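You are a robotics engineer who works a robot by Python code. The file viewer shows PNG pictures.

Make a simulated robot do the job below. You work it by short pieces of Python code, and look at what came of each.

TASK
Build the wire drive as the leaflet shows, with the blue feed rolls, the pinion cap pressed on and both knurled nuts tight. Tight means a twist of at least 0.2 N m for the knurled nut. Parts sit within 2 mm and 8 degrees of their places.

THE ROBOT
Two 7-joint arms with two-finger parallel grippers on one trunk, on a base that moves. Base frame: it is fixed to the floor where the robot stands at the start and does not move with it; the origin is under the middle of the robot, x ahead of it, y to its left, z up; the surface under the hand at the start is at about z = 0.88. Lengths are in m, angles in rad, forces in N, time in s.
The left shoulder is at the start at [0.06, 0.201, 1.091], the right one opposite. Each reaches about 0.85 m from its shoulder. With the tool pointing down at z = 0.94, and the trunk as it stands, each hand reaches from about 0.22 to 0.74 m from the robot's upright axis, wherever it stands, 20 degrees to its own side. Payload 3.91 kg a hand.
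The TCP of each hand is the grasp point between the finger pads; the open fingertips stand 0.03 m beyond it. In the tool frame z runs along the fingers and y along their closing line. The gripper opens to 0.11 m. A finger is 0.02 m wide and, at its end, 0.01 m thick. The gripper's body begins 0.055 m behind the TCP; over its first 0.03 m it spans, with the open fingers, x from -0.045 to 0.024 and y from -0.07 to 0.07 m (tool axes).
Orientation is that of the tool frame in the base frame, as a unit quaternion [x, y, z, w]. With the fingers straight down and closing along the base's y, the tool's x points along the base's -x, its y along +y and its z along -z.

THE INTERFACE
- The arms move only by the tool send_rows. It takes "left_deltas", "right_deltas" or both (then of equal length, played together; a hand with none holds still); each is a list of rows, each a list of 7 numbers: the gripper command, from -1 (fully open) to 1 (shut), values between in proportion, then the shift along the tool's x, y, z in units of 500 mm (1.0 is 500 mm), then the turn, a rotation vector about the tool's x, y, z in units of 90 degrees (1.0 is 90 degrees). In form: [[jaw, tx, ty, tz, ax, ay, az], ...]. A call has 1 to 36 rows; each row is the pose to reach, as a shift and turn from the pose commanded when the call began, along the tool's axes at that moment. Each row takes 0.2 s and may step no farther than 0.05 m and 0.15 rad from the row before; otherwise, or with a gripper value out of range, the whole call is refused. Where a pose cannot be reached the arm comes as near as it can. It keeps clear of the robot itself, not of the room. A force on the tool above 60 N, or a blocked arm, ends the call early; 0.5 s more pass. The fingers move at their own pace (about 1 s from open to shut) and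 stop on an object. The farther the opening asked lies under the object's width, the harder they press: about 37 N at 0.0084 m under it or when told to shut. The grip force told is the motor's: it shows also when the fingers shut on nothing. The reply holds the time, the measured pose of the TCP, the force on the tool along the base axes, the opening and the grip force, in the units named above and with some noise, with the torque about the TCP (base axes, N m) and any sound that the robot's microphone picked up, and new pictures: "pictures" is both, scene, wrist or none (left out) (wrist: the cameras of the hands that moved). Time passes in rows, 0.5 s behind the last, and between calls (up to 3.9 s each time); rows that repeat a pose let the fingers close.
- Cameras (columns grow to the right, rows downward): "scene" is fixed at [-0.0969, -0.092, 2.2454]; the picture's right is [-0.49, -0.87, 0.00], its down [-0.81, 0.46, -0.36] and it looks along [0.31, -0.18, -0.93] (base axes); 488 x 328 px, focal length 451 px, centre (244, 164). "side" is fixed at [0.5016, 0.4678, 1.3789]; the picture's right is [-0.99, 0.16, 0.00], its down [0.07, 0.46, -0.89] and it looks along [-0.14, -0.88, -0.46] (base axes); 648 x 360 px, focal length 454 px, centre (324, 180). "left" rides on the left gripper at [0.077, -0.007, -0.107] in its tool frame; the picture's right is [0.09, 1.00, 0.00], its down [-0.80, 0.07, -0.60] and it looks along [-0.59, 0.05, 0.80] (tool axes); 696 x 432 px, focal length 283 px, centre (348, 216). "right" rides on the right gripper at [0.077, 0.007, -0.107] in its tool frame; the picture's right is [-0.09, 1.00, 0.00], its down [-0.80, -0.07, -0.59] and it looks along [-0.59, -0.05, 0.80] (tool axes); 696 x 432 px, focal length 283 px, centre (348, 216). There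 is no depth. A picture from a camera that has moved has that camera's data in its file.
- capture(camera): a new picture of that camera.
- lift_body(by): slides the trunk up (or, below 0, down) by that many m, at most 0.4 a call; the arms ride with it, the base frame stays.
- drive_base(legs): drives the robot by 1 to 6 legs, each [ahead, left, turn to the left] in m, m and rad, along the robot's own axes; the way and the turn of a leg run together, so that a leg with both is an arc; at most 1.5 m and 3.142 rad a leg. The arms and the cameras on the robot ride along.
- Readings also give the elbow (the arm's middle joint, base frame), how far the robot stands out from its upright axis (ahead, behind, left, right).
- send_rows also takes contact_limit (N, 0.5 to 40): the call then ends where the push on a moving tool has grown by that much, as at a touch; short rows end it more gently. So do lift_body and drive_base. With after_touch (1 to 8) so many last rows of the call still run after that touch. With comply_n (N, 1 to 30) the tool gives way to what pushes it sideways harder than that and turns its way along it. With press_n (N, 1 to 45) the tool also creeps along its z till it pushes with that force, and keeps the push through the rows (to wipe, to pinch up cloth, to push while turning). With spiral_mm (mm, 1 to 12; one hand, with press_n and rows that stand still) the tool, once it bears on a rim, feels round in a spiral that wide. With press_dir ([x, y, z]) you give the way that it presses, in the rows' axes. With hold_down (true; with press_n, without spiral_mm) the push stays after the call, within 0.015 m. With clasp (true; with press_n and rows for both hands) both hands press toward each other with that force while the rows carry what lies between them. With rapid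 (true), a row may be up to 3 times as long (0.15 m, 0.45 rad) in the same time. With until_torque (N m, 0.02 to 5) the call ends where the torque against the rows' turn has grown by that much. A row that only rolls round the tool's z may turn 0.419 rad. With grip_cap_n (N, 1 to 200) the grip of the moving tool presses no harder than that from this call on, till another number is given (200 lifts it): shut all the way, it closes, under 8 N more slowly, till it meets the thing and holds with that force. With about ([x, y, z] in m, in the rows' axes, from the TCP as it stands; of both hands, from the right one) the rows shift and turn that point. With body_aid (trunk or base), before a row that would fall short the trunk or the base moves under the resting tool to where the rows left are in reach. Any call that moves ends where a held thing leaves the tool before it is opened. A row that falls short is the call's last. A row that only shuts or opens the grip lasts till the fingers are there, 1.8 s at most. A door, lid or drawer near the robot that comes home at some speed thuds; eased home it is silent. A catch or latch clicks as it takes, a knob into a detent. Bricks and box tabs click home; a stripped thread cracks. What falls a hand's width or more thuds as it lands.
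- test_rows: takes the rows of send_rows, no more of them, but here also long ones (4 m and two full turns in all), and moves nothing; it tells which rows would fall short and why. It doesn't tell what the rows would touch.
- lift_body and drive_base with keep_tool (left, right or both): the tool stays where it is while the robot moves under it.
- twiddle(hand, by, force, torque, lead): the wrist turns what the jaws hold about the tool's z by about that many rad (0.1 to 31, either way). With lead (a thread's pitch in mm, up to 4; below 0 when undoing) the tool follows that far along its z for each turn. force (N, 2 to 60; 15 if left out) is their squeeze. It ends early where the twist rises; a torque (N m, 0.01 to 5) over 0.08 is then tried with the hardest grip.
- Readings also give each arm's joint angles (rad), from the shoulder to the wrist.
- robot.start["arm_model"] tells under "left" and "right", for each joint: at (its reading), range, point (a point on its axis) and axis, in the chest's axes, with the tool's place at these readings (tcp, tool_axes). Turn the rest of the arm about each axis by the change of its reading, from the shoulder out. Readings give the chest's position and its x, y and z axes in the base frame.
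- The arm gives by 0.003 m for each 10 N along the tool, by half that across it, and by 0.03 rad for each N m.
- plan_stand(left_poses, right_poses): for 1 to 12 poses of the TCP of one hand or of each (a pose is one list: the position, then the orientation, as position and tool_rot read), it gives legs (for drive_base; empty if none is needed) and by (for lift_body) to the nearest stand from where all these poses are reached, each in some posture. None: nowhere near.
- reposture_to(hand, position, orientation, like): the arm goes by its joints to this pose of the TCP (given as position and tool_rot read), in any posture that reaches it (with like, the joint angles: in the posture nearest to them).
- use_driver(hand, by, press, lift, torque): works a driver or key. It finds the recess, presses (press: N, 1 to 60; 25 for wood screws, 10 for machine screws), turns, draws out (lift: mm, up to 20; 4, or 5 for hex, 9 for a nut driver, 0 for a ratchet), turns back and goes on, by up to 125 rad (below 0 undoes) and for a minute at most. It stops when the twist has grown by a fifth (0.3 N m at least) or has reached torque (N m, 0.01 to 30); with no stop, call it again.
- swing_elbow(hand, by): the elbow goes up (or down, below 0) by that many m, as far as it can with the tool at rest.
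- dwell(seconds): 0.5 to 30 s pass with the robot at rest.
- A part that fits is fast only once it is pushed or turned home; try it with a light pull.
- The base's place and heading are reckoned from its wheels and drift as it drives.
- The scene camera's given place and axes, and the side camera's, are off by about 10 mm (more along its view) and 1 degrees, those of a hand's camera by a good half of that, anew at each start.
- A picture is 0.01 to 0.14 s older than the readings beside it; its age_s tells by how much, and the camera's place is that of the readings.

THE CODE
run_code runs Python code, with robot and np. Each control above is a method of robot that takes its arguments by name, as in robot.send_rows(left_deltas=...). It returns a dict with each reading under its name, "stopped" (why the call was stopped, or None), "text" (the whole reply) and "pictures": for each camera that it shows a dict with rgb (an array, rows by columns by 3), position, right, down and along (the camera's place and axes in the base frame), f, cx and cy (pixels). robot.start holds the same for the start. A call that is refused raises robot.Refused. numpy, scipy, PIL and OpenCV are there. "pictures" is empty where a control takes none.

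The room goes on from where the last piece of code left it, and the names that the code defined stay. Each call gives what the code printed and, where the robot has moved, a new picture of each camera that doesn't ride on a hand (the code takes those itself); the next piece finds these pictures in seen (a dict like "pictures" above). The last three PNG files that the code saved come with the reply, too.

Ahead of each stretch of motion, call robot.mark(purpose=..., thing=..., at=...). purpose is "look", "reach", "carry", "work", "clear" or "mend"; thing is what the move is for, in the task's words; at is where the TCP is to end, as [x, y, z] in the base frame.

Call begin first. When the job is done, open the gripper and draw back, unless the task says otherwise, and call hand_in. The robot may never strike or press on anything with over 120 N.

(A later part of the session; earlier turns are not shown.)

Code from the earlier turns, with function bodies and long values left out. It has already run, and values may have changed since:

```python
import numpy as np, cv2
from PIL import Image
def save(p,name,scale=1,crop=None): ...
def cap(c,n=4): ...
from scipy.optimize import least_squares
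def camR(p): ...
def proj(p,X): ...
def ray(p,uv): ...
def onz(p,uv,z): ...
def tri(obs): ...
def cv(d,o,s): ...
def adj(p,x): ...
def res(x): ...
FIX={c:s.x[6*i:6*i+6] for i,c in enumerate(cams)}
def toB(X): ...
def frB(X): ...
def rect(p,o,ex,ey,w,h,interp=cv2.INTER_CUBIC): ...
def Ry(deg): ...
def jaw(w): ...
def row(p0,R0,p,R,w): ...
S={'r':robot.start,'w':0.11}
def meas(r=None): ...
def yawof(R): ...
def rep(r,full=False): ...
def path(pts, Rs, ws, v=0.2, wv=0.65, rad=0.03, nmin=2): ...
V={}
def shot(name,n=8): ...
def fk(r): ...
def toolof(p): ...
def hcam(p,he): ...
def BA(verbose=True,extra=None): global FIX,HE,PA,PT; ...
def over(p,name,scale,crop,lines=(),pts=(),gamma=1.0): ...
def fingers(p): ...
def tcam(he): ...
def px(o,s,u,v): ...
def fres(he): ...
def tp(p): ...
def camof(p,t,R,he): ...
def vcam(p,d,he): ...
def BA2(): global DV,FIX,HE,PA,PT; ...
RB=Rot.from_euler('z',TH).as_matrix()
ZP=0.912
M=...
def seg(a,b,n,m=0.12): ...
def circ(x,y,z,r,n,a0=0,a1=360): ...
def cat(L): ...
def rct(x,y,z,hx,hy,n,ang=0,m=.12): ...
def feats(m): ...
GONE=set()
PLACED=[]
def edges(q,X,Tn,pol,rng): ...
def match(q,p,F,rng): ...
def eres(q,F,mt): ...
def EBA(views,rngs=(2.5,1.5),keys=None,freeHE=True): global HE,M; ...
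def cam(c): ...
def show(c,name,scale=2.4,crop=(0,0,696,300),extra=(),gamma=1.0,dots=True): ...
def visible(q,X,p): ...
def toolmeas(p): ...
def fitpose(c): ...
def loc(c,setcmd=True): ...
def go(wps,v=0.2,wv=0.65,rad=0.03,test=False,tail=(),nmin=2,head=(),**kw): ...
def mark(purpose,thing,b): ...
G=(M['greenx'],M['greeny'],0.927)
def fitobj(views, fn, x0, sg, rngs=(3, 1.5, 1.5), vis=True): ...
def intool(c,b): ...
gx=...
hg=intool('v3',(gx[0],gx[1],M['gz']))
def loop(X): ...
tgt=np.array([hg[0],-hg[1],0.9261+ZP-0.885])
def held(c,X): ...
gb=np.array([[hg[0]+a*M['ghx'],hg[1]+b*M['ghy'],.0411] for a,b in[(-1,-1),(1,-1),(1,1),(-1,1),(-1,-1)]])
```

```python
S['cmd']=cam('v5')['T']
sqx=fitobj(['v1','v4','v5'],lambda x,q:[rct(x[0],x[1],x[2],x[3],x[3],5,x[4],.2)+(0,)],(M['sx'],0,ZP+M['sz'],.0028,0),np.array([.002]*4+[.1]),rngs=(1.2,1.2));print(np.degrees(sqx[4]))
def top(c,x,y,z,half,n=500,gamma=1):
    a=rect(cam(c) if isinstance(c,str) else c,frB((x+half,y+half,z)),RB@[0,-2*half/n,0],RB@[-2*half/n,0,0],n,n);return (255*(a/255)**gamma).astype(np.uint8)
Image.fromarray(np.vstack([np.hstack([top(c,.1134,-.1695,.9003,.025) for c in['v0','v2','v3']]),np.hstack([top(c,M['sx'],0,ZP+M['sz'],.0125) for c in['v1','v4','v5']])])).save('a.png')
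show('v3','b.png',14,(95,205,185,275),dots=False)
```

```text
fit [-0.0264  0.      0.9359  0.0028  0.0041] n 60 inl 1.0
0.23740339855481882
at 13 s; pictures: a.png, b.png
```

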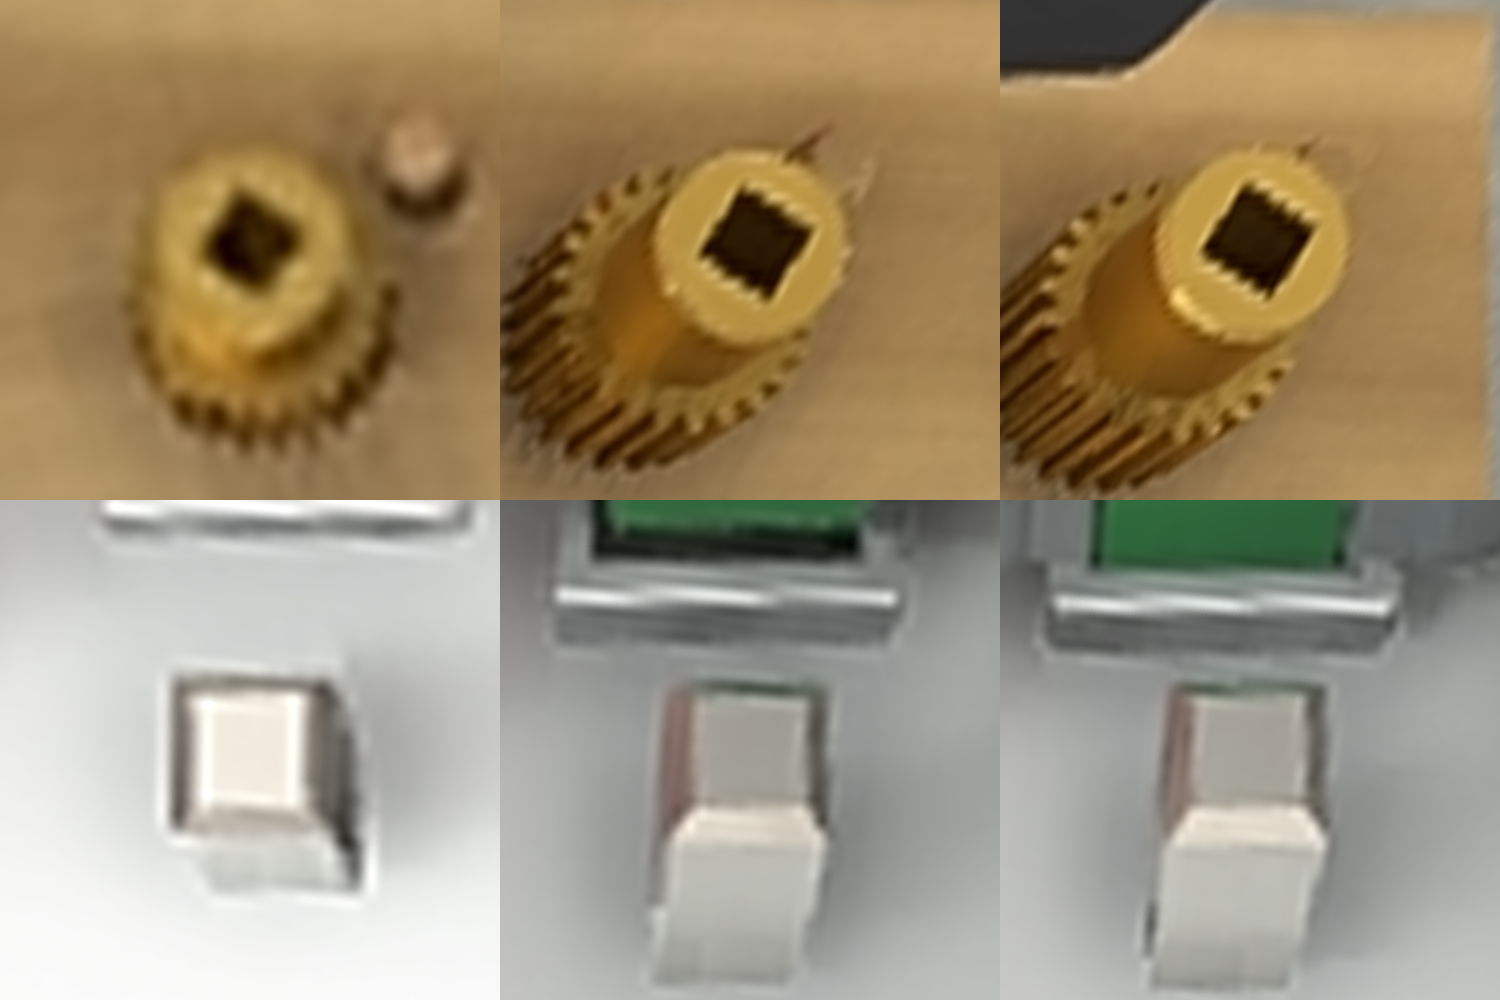

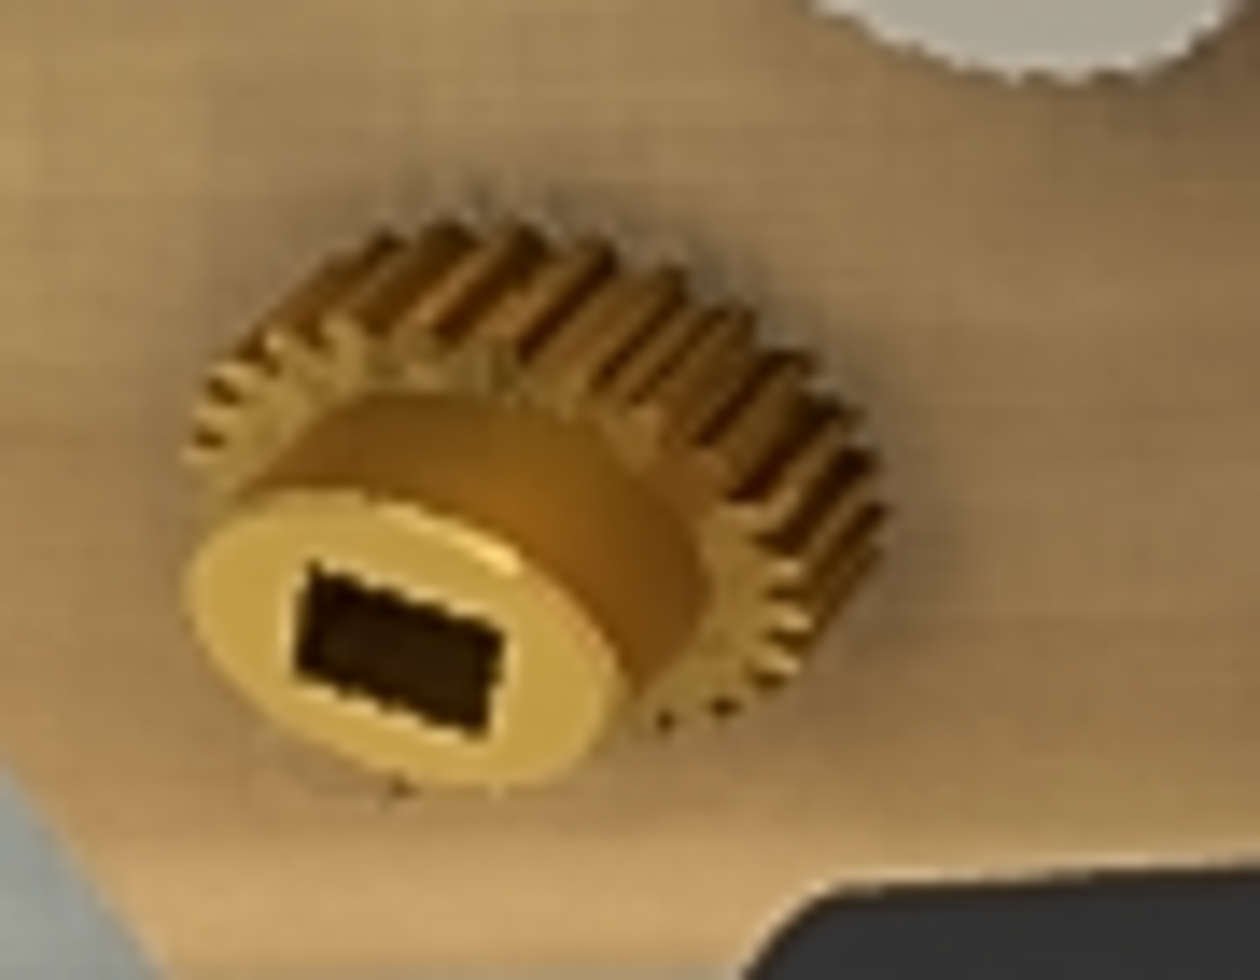

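```python
tc=tcam(HE)
for uv in [(705,178),(915,205),(972,478),(1063,487),(1140,955)]:
    d=ray(tc,px((295,150),12,*uv));print(tc['position']+d*(.01-tc['position'][0])/d[0])
pfn=lambda x,q:[rct(x[0],x[1],x[2],x[3],x[3],6,x[4],.2)+(-1,),circ(x[0],x[1],x[2],x[5],30)+(0,)]
pn=fitobj(['v0','v2','v3'],pfn,(.114,-.170,.9003,.0043,np.radians(-32),.0096),np.array([.002]*4+[.2,.002]),rngs=(1.5,1.2),vis=False);print(np.degrees(pn[4]))
ya=np.degrees(pn[4]);hd=np.array([np.cos(pn[4]),np.sin(pn[4]),0])
G=np.array([pn[0],pn[1],0.9245])-0.0055*hd
b=toB(S['cmd'][0])
mark('clear','green middle guide',b)
r=go([],head=(0.020,0.020))
S['held']=None;PLACED.append((0,0,(.009,.008),0,ZP+.025))
mark('reach','pinion',G)
r=go([((b[0],b[1],1.0),0,0.020),((G[0],G[1],1.0),ya,0.032),((G[0],G[1],0.942),ya,0.032)],v=0.18,rad=.025)
loc('v6')
show('v6','a.png')
```

```text
[0.01   0.007  0.0312]
[0.01   0.0164 0.0268]
[0.01   0.0171 0.003 ]
[0.01   0.0205 0.0019]
[ 0.01   0.02  -0.027]
fit [ 0.1138 -0.1697  0.9007  0.0042 -0.5923  0.0092] n 160 inl 0.81
-33.934539463847
t=13.5 B= [ 0.0011 -0.0012  0.9547] rpy [-0.14  0.09 -0.3 ] F [0.3 0.5 0.1] T [-0.018 -0.008 -0.01 ] w 0.0197 g 0.0 stop None
    right joints allow a turn about the tool's z of: [2.967, -4.363]
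t=16.2 B= [ 0.1088 -0.1676  0.9407] rpy [  0.08   0.57 -33.89] F [-0.3 -0.   0.5] T [0.009 0.004 0.01 ] w 0.0329 g 0.1 stop None
    right joints allow a turn about the tool's z of: [2.967, -4.363]
v6 seen pose [ 0.1089 -0.1661  0.9407] [  0.15   0.44 -33.85] sd mm [0.08 0.08 0.13] n 106 inl 0.63 vs cmd mm [-0.29  0.5  -1.33]
at 16 s; pictures: scene, side, a.png
```

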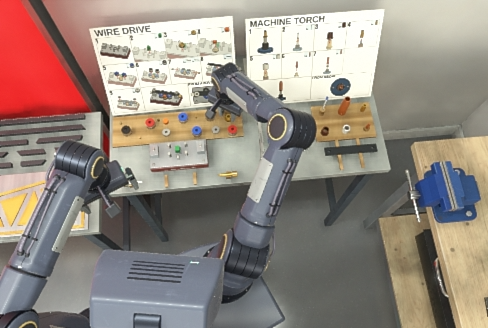

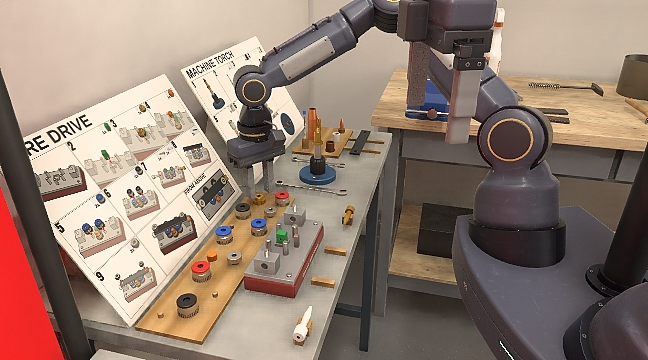

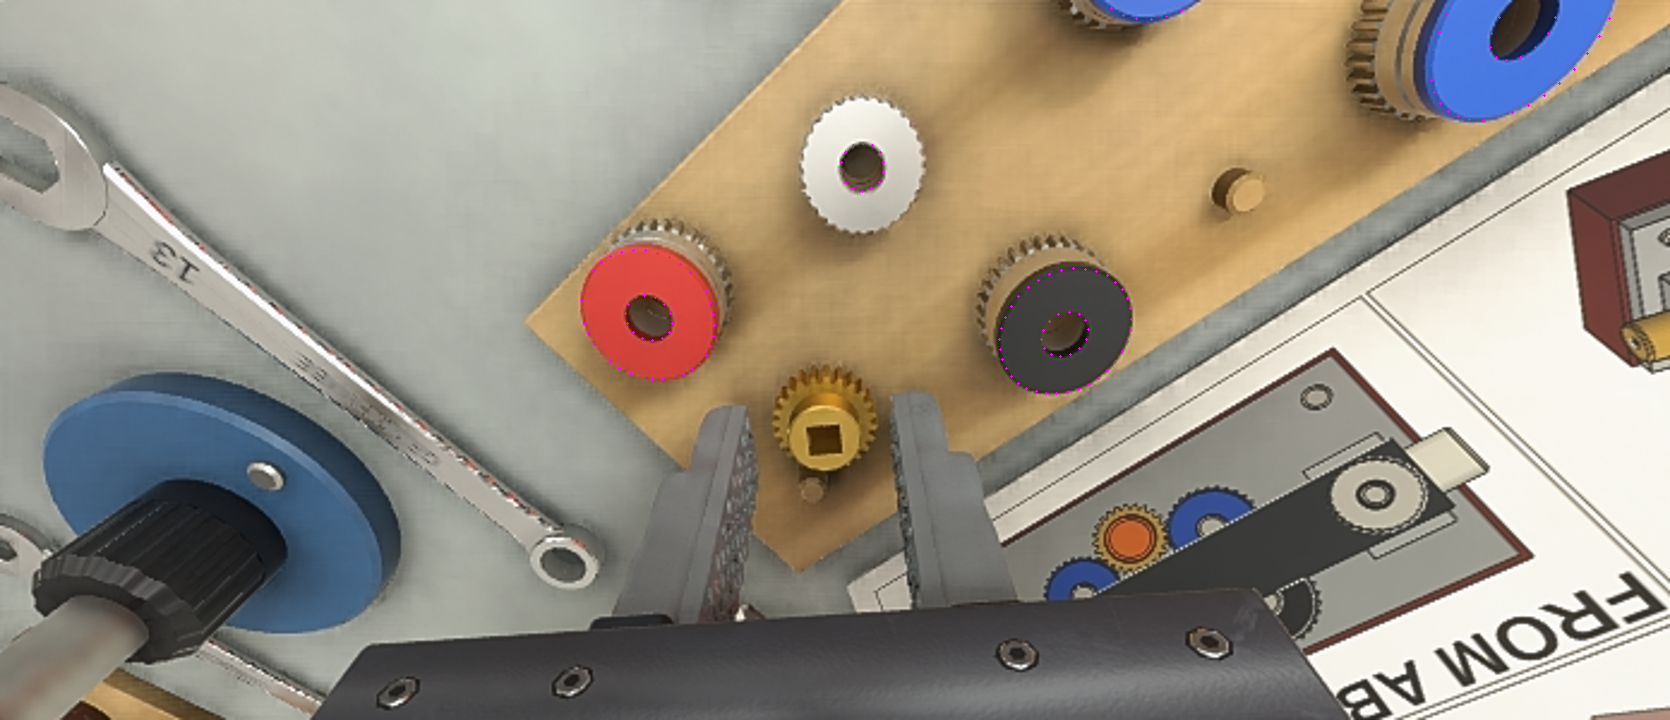

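```python
EBA(['v0','v1','v2','v3','v4','v5','v6'],(1.5,1.5))
pn=fitobj(['v0','v2','v3','v6'],pfn,pn,np.array([.002]*4+[.2,.002]),rngs=(1.5,1.2),vis=False);print(np.degrees(pn[4]))
S['cmd']=cam('v6')['T'];print(toB(S['cmd'][0]),yawof(S['cmd'][1]))
ya=np.degrees(pn[4]);hd=np.array([np.cos(pn[4]),np.sin(pn[4]),0])
G=np.array([pn[0],pn[1],0.9248])-0.005*hd
r=go([(G,ya,0.032)],v=0.05,tail=(0,0,0,0))
S['held']=(.02,.014,.022,.042);GONE.add('pinion')
loc('v7')
p7=fitobj(['v7'],pfn,pn,np.array([.002,.002,.0002,.0001,.2,.0001]),vis=False)
hp=intool('v7',p7[:3]);ha=np.degrees(p7[4])-yawof(cam('v7')['T'][1])[2];print(hp,ha)
show('v7','a.png',10,(285,140,405,235),[loop(f[0]) for f in pfn(p7,0)],gamma=.8,dots=False)
```

```text
cost 242.26053444181076 2367 HE [ 0.0037  0.0025 -0.0055 -0.0038 -0.0001 -0.002 ] bias [-0.0001 -0.     -0.001  -0.0005 -0.0015 -0.0003]
v0 [ 0.0001 -0.0006 -0.0016 -0.0017 -0.0014 -0.001 ]
v1 [ 0.      0.0002 -0.     -0.0003 -0.002  -0.0004]
v2 [-0.0001  0.0003 -0.0002 -0.0011 -0.0025 -0.0004]
v3 [ 0.0001 -0.0011 -0.0006 -0.0004 -0.0011  0.0005]
v4 [-0.0002 -0.0004 -0.0014 -0.0004 -0.0016 -0.0015]
v5 [-0.0006  0.0009 -0.0012  0.0002 -0.0012  0.0009]
v6 [ 0.0001  0.0007 -0.0017  0.0002 -0.0019 -0.0001]
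{'xf': -0.0497, 'xb': 0.0337, 'hy': 0.0892, 'bx': 0.0176, 'by0': 0.0604, 'by1': 0.0837, 'bz': 0.0255, 'kx': 0.0106, 'ky': 0.0096, 'kz': 0.0055, 'kxi': 0.0087, 'kyi': 0.0078, 'px': 0.0153, 'py': 0.026, 'pz': 0.0252, 'prf': 0.0039, 'sx': -0.0264, 'sz': 0.0237, 'sh': 0.0028, 'ty': 0.0719, 'tz': 0.0386, 'tr': 0.003, 'cx': -0.0388, 'cy': 0.078, 'cz': 0.0029, 'cr': 0.0033, 'wz': 0.8845, 'wxf': 0.047, 'wxb': 0.153, 'wy0': -0.2125, 'wy1': 0.2105, 'rz': 0.9072, 'rh': 0.0051, 'ro': 0.0144, 'nz': 0.9001, 'nh': 0.0044, 'gz': 0.9086, 'ghx': 0.0079, 'ghy': 0.0068, 'ga': 0.0416, 'oz': 0.8963, 'orr': 0.0088, 'redRx': 0.0631, 'redRy': -0.1775, 'redLx': 0.1128, 'redLy': 0.0875, 'blue1x': 0.0701, 'blue1y': -0.062, 'blue2x': 0.1235, 'blue2y': -0.0199, 'black1x': 0.1236, 'black1y': -0.1085, 'black2x': 0.0939, 'black2y': 0.1653, 'nut1x': 0.0699, 'nut1y': -0.1237, 'nut2x': 0.076, 'nut2y': 0.0369, 'greenx': 0.071, 'greeny': -0.0196, 'orangex': 0.1183, 'orangey': 0.0376, 'pinionx': 0.1134, 'piniony': -0.1695}
fit [ 0.1135 -0.1693  0.9004  0.0042 -0.584   0.0092] n 214 inl 0.77
-33.45826839972908
[ 0.1089 -0.1661  0.9399] [  0.1785   0.4008 -33.8796]
t=18.9 B= [ 0.1107 -0.1699  0.9274] rpy [ -0.2   -0.11 -33.37] F [-0.4 -0.9  4.4] T [-0.057  0.03  -0.03 ] w 0.0177 g 37.1 stop None
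    right joints allow a turn about the tool's z of: [2.967, -4.363]
v7 seen pose [ 0.1109 -0.1673  0.927 ] [ -0.17  -0.19 -33.4 ] sd mm [0.07 0.07 0.11] n 98 inl 0.62 vs cmd mm [ 1.6  -0.75  2.24]
fit [ 0.1139 -0.1695  0.9004  0.0042 -0.5668  0.0092] n 54 inl 0.72
[-0.0036 -0.0002  0.0267] 0.9242844187741923
at 19 s; pictures: scene, side, a.png
```

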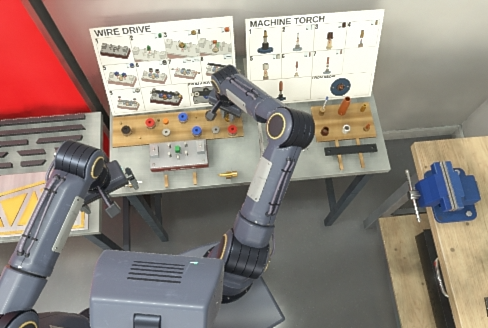

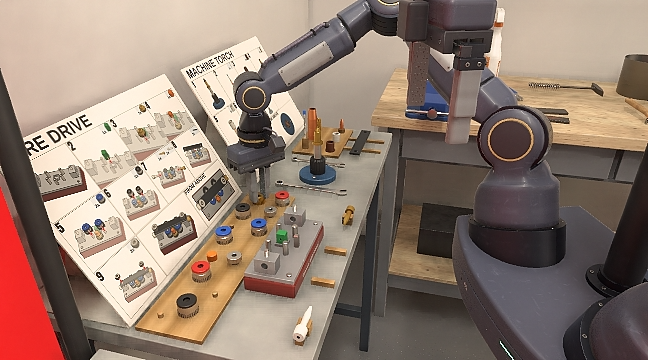

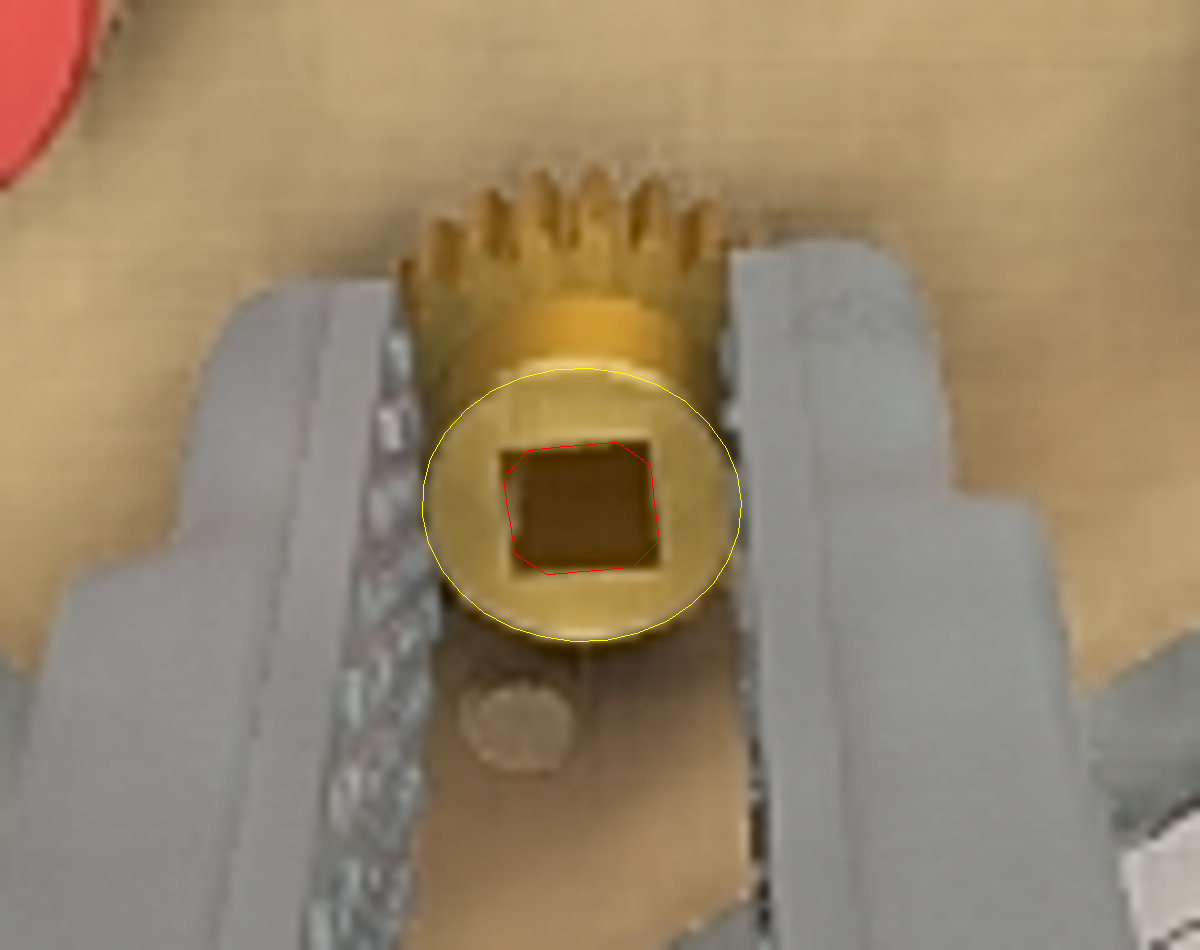

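```python
tc=tcam(HE)
def ontx(uv,x): d=ray(tc,uv);return tc['position']+d*(x-tc['position'][0])/d[0]
print('hub base',ontx(px((285,140),10,590,293),hp[0]+.0096),'gear bottom',ontx(px((285,140),10,595,165),hp[0]+.014),'tip',ontx(px((285,140),10,730,250),.01))
def sidecam():
    return adj(cap('side',8),FIX['side'])
sd=sidecam()
over(sd,'a.png',18,(230,165,300,215),fingers(V['v7']))
save(V['v7'],'b.png',2.2,(0,0,696,300))
```

```text
hub base [0.006  0.0012 0.0347] gear bottom [0.0104 0.0018 0.0423] tip [0.01   0.0094 0.0307]
at 19 s; pictures: a.png, b.png
```

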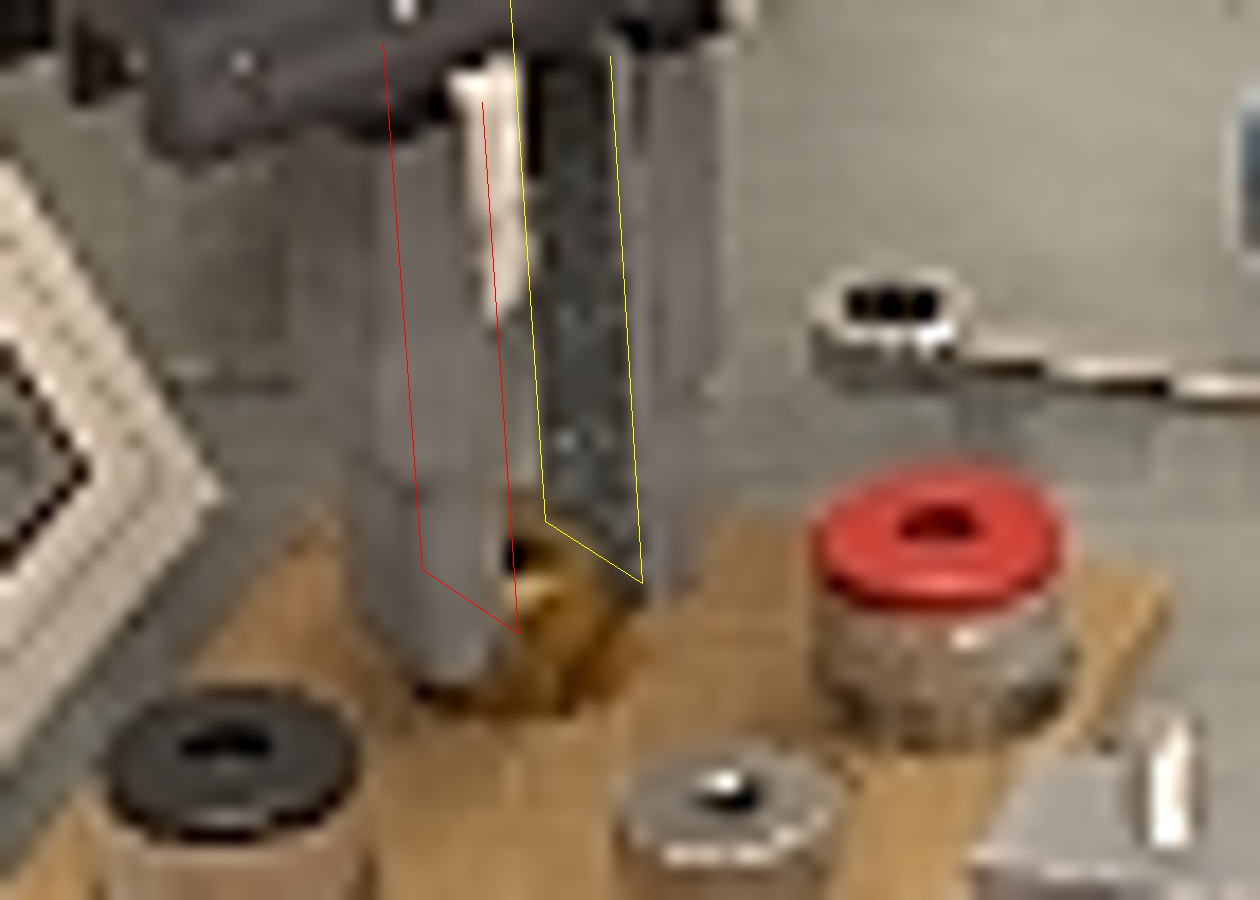

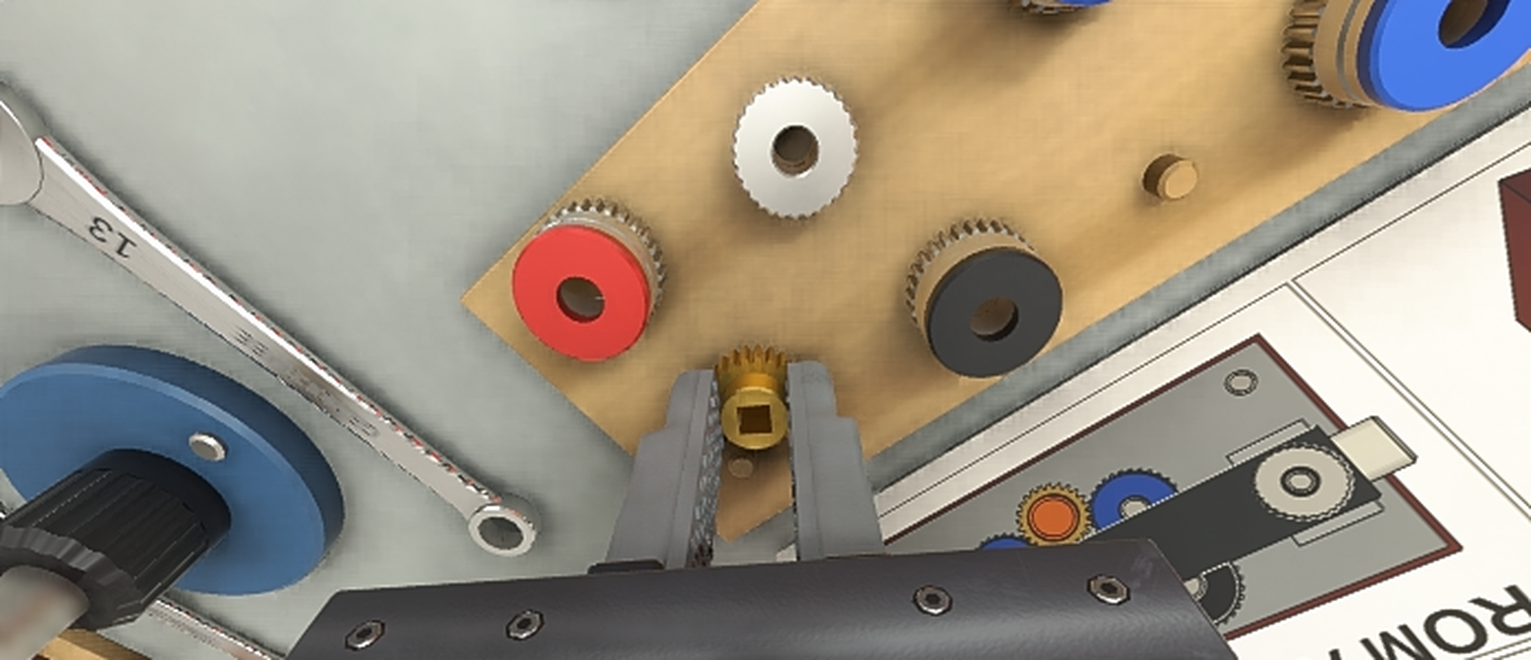

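```python
def tcpfor(b,h,yaw): return np.array(b,float)-(Ry(yaw)@np.asarray(h))@RB
yw=0.2-ha
tgt=tcpfor((M['sx'],0,ZP+.0157),hp,yw);print(tgt)
b=toB(S['cmd'][0]);S['cmd']=(S['cmd'][0]-[0,0,.0013],S['cmd'][1])
mark('carry','pinion',tgt)
r=go([((b[0],b[1],1.005),None,None),((tgt[0],tgt[1],1.01),yw,None),(tgt+[0,0,.029],yw,None)],v=0.16,rad=.03)
loc('v8')
def heldfit(c,fn,x0,sg,**kw):
    return fitobj([c],fn,x0,np.array(sg),vis=False,**kw)
c0=held('v8',hp);p8=heldfit('v8',pfn,np.r_[c0,pn[3],0,pn[5]],[.002,.002,.0002,.0001,.2,.0001]);print(c0,intool('v8',p8[:3]),np.degrees(p8[4]))
show('v8','a.png',6,(205,90,485,250),[loop(f[0]) for f in pfn(p8,0)],gamma=.9)
```

```text
[-0.03    0.0002  0.9544]
t=21.9 B= [-0.0323 -0.0007  0.9834] rpy [ 0.    0.   -0.89] F [-0.3 -0.6  1. ] T [ 0.022 -0.001 -0.01 ] w 0.0177 g 37.0 stop None
    right joints allow a turn about the tool's z of: [2.967, -4.363]
v8 seen pose [-0.0313  0.0002  0.9825] [ 0.08 -0.07 -0.96] sd mm [0.09 0.1  0.09] n 169 inl 0.85 vs cmd mm [-1.37  0.   -0.91]
fit [-0.0278  0.0001  0.9558  0.0042  0.0084  0.0093] n 54 inl 0.57
[-0.0277  0.      0.9558] [-0.0035 -0.0001  0.0267] 0.4809061267496284
at 22 s; pictures: scene, side, a.png
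```

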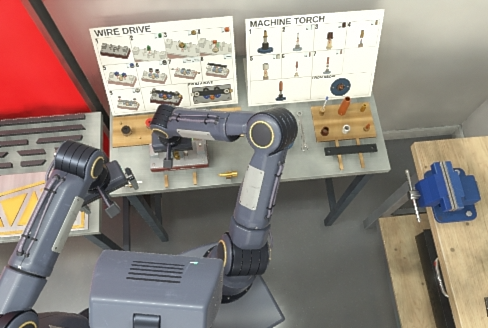

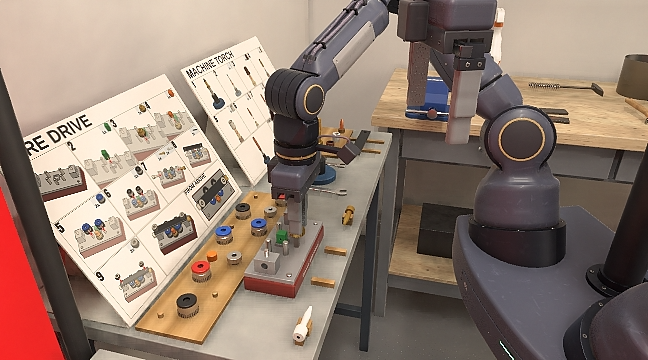

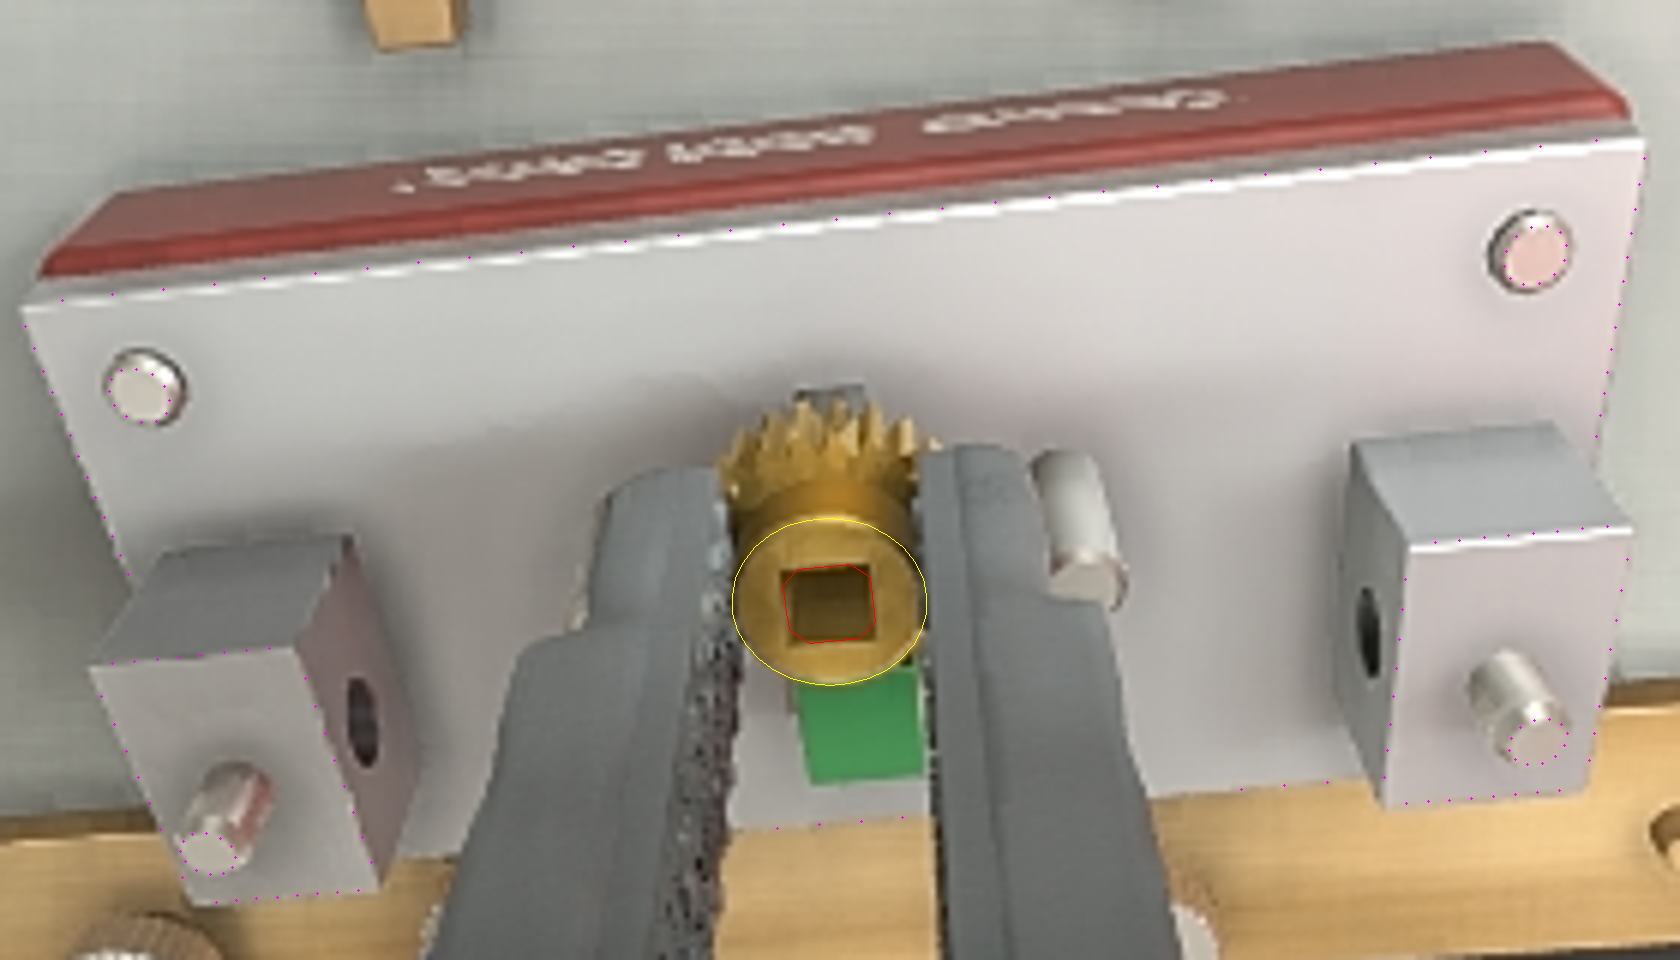

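```python
r=go([(tgt+[0,0,.0262],yw-.2,None),(tgt+[0,0,-.003],yw-.2,None)],v=0.011,rad=.001,contact_limit=6)
loc('v9')
c0=held('v9',hp);p9=heldfit('v9',pfn,np.r_[c0,pn[3],0,pn[5]],[.002,.002,.0002,.0001,.2,.0001]);print(c0,intool('v9',p9[:3]),np.degrees(p9[4]))
show('v9','a.png',6,(205,90,485,250),[loop(f[0]) for f in pfn(p9,0)],gamma=.9)
```

```text
t=25.9 B= [-0.0294  0.0008  0.9554] rpy [-0.02  0.11 -0.89] F [ 0.1 -0.2  0.3] T [ 0.004 -0.009  0.01 ] w 0.0172 g 36.9 stop stopped in row 17 (right hand): the force on the tool changed by as much as was asked; the commanded pose now lies on the row's line, as far along as the tool got
    right joints allow a turn about the tool's z of: [2.967, -4.363] | stopped in row 17 (right hand): the force on the tool changed by as much as was asked; the commanded pose now lies on the row's line, as far along as the tool got
v9 seen pose [-0.0298  0.0003  0.955 ] [ 0.05 -0.01 -0.94] sd mm [0.07 0.08 0.08] n 136 inl 0.82 vs cmd mm None
fit [-0.0265  0.0002  0.9283  0.0042 -0.2047  0.0093] n 33 inl 0.45
[-0.0262  0.0001  0.9283] [-0.0033 -0.0001  0.0267] -11.728021503717683
at 26 s; pictures: scene, side, a.png
```

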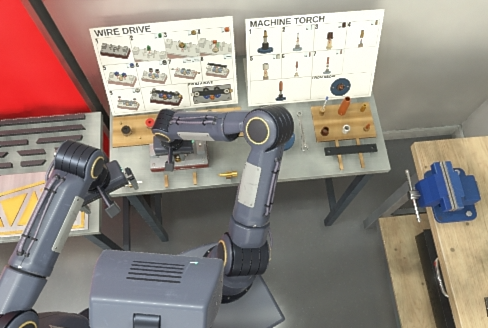

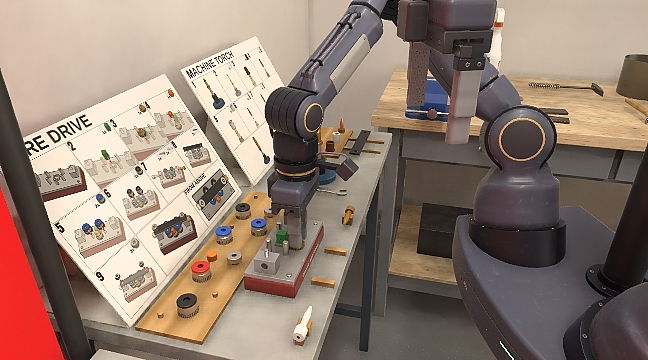

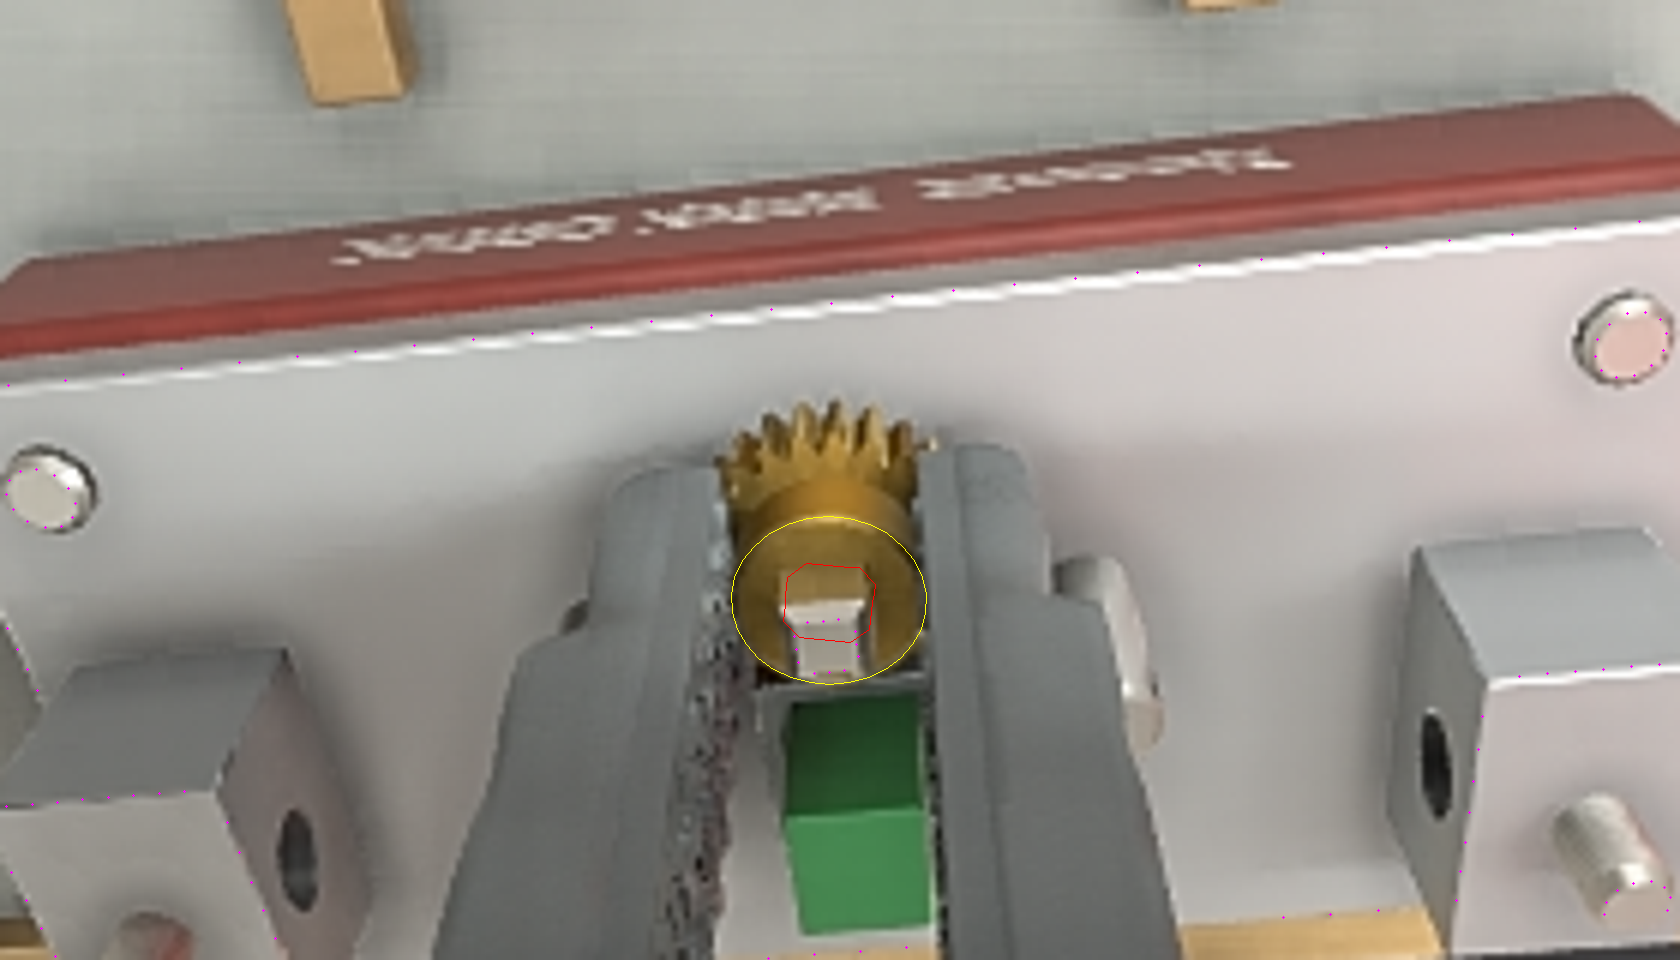

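```python
peg=toB(tri([(cam('v2'),(1082/2.4,510/2.4)),(cam('v0'),(290+783/5,20+962/5))]));print(peg,toB(onz(cam('v2'),(1082/2.4,510/2.4),.8905)))
print('green',fitobj(['v9'],lambda x,q:[rct(x[0],x[1],x[2],M['ghx'],M['ghy'],8,0)+(0,)],(0,0,.936),np.array([.0002,.001,.002]),vis=False))
ya=30;hd=np.array([np.cos(np.radians(ya)),np.sin(np.radians(ya)),0])
G=np.array([M['orangex'],M['orangey'],0.9185])-0.003*hd
b=toB(S['cmd'][0])
mark('clear','pinion',b)
r=go([],head=(0.024,0.024))
S['held']=None;PLACED.append((M['sx'],0,.0145,0,ZP+.017))
mark('reach','pinion cap',G)
r=go([((b[0],b[1],1.0),0,0.024),((G[0],G[1],0.995),ya,0.03),((G[0],G[1],0.937),ya,0.03)],v=0.18,rad=.025)
loc('v10')
cfn=lambda x,q:[circ(x[0],x[1],x[2],x[3],30)+(0,)]
cp=fitobj(['v0','v2','v3','v10'],cfn,(M['orangex'],M['orangey'],M['oz'],M['orr']),.002,vis=False)
show('v10','a.png',extra=[loop(f[0]) for f in cfn(cp,0)])
```

```text
[0.1286 0.0621 0.8894] [0.1277 0.0616 0.8905]
fit [0.     0.0004 0.937 ] n 31 inl 0.81
green [0.     0.0004 0.937 ]
t=27.0 B= [-0.0291  0.001   0.955 ] rpy [-0.02  0.11 -0.89] F [-0.8 -0.1  0.1] T [-0.013  0.005  0.04 ] w 0.0243 g 0.1 stop None
    right joints allow a turn about the tool's z of: [2.967, -4.363]
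t=29.5 B= [0.1155 0.0354 0.9376] rpy [ 0.13  0.22 30.14] F [ 0.   0.  -0.4] T [0.018 0.008 0.   ] w 0.0291 g 0.1 stop None
    right joints allow a turn about the tool's z of: [3.316, -3.491]
v10 seen pose [0.1153 0.0361 0.9379] [ 0.03  0.18 30.08] sd mm [0.04 0.06 0.05] n 187 inl 0.65 vs cmd mm [-0.38  0.08  0.95]
fit [0.1191 0.0378 0.8954 0.0089] n 116 inl 0.72
at 30 s; pictures: scene, side, a.png
```

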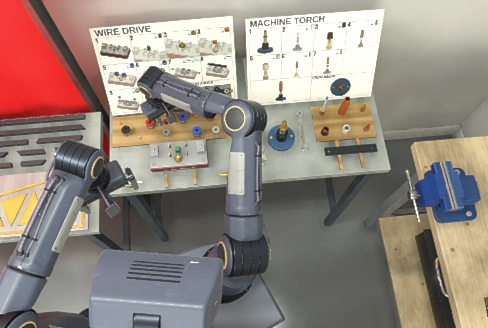

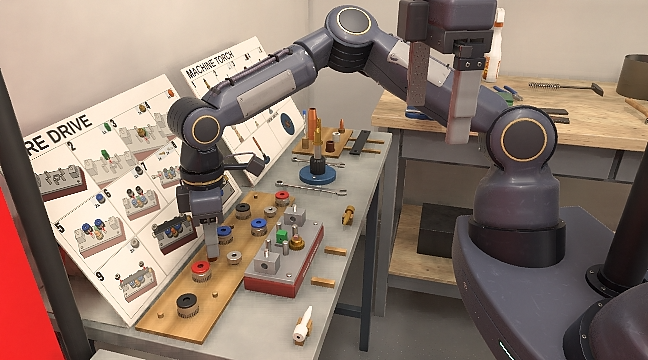

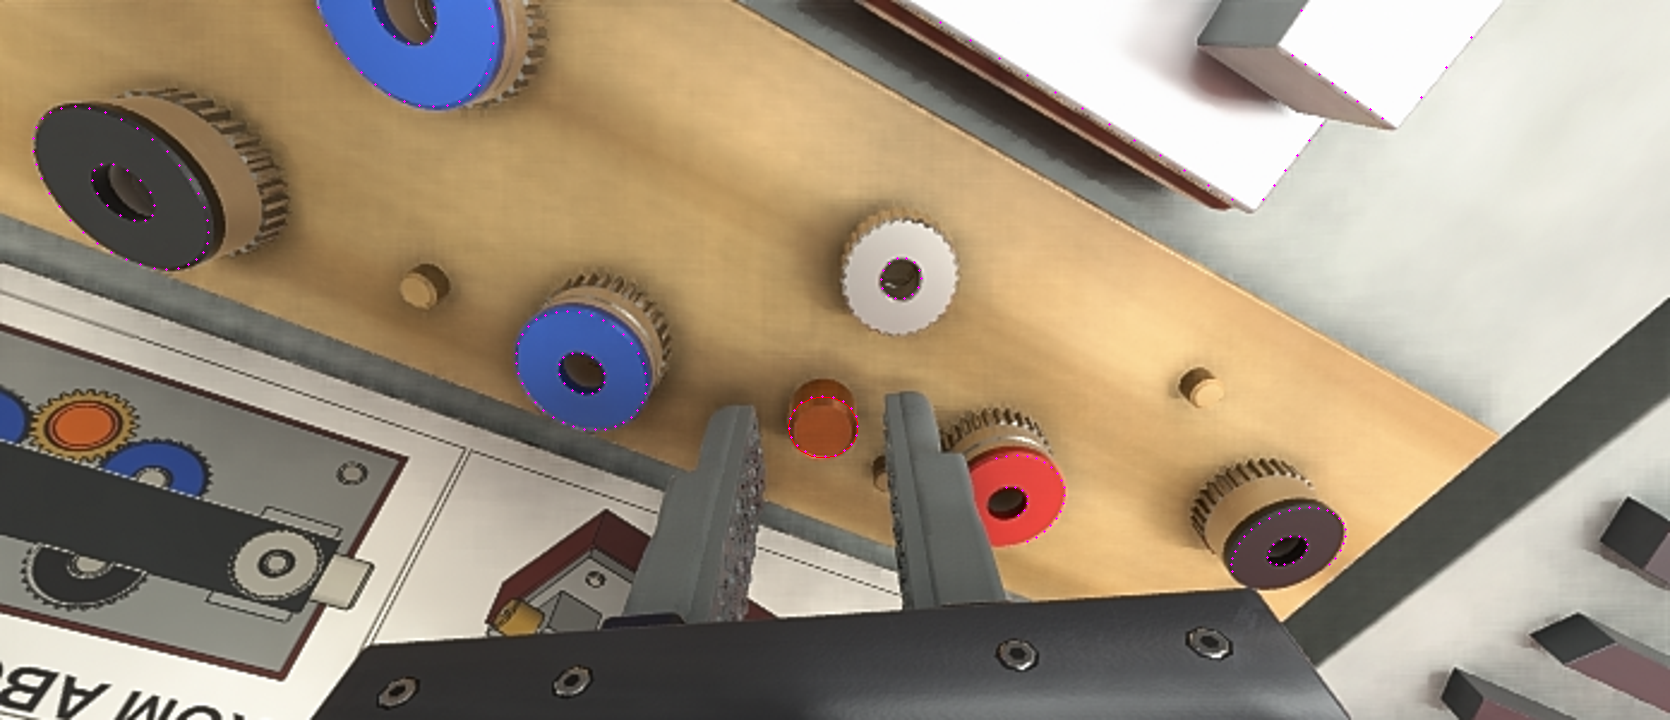

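```python
G=np.array([cp[0],cp[1],0.9182])-0.003*hd
r=go([(G,ya,0.03)],v=0.05,tail=(0,0,0,0))
S['held']=(.014,.011,.02,.036);GONE.add('orange')
loc('v11')
def cfn2(x,q):
    a=np.degrees(np.arctan2(*(toB(q['position'])-[x[0],x[1],0])[1::-1]))
    return [circ(x[0],x[1],x[2]+x[4],x[3],16,a+110,a+250)+(0,),circ(x[0],x[1],x[2],x[3],16,a-75,a+75)+(0,)]
cq=fitobj(['v0','v2','v3','v10'],cfn2,(cp[0],cp[1],.8845,.009,.011),np.array([.002,.002,.0005,.001,.002]),vis=False)
c11=heldfit('v11',cfn2,cq,[.002,.002,.0001,.0001,.0001]);hc=intool('v11',c11[:3]);print(hc)
show('v11','a.png',10,(285,140,405,235),[f[0] for f in cfn2(c11,cam('v11'))],gamma=.8,dots=False)
```

```text
t=32.0 B= [0.1168 0.0368 0.9172] rpy [ 0.    0.   30.14] F [-0.   0.5  1.8] T [0.011 0.049 0.01 ] w 0.0166 g 36.8 stop None
    right joints allow a turn about the tool's z of: [3.316, -3.491]
v11 seen pose [0.117  0.0371 0.9177] [-0.15 -0.07 30.05] sd mm [0.03 0.06 0.06] n 129 inl 0.68 vs cmd mm [ 0.56  0.78 -0.49]
fit [0.1192 0.0378 0.8846 0.0089 0.0107] n 127 inl 0.83
fit [0.119  0.038  0.8846 0.0089 0.0107] n 31 inl 0.71
[-0.0021 -0.0001  0.0331]
at 32 s; pictures: scene, side, a.png
```

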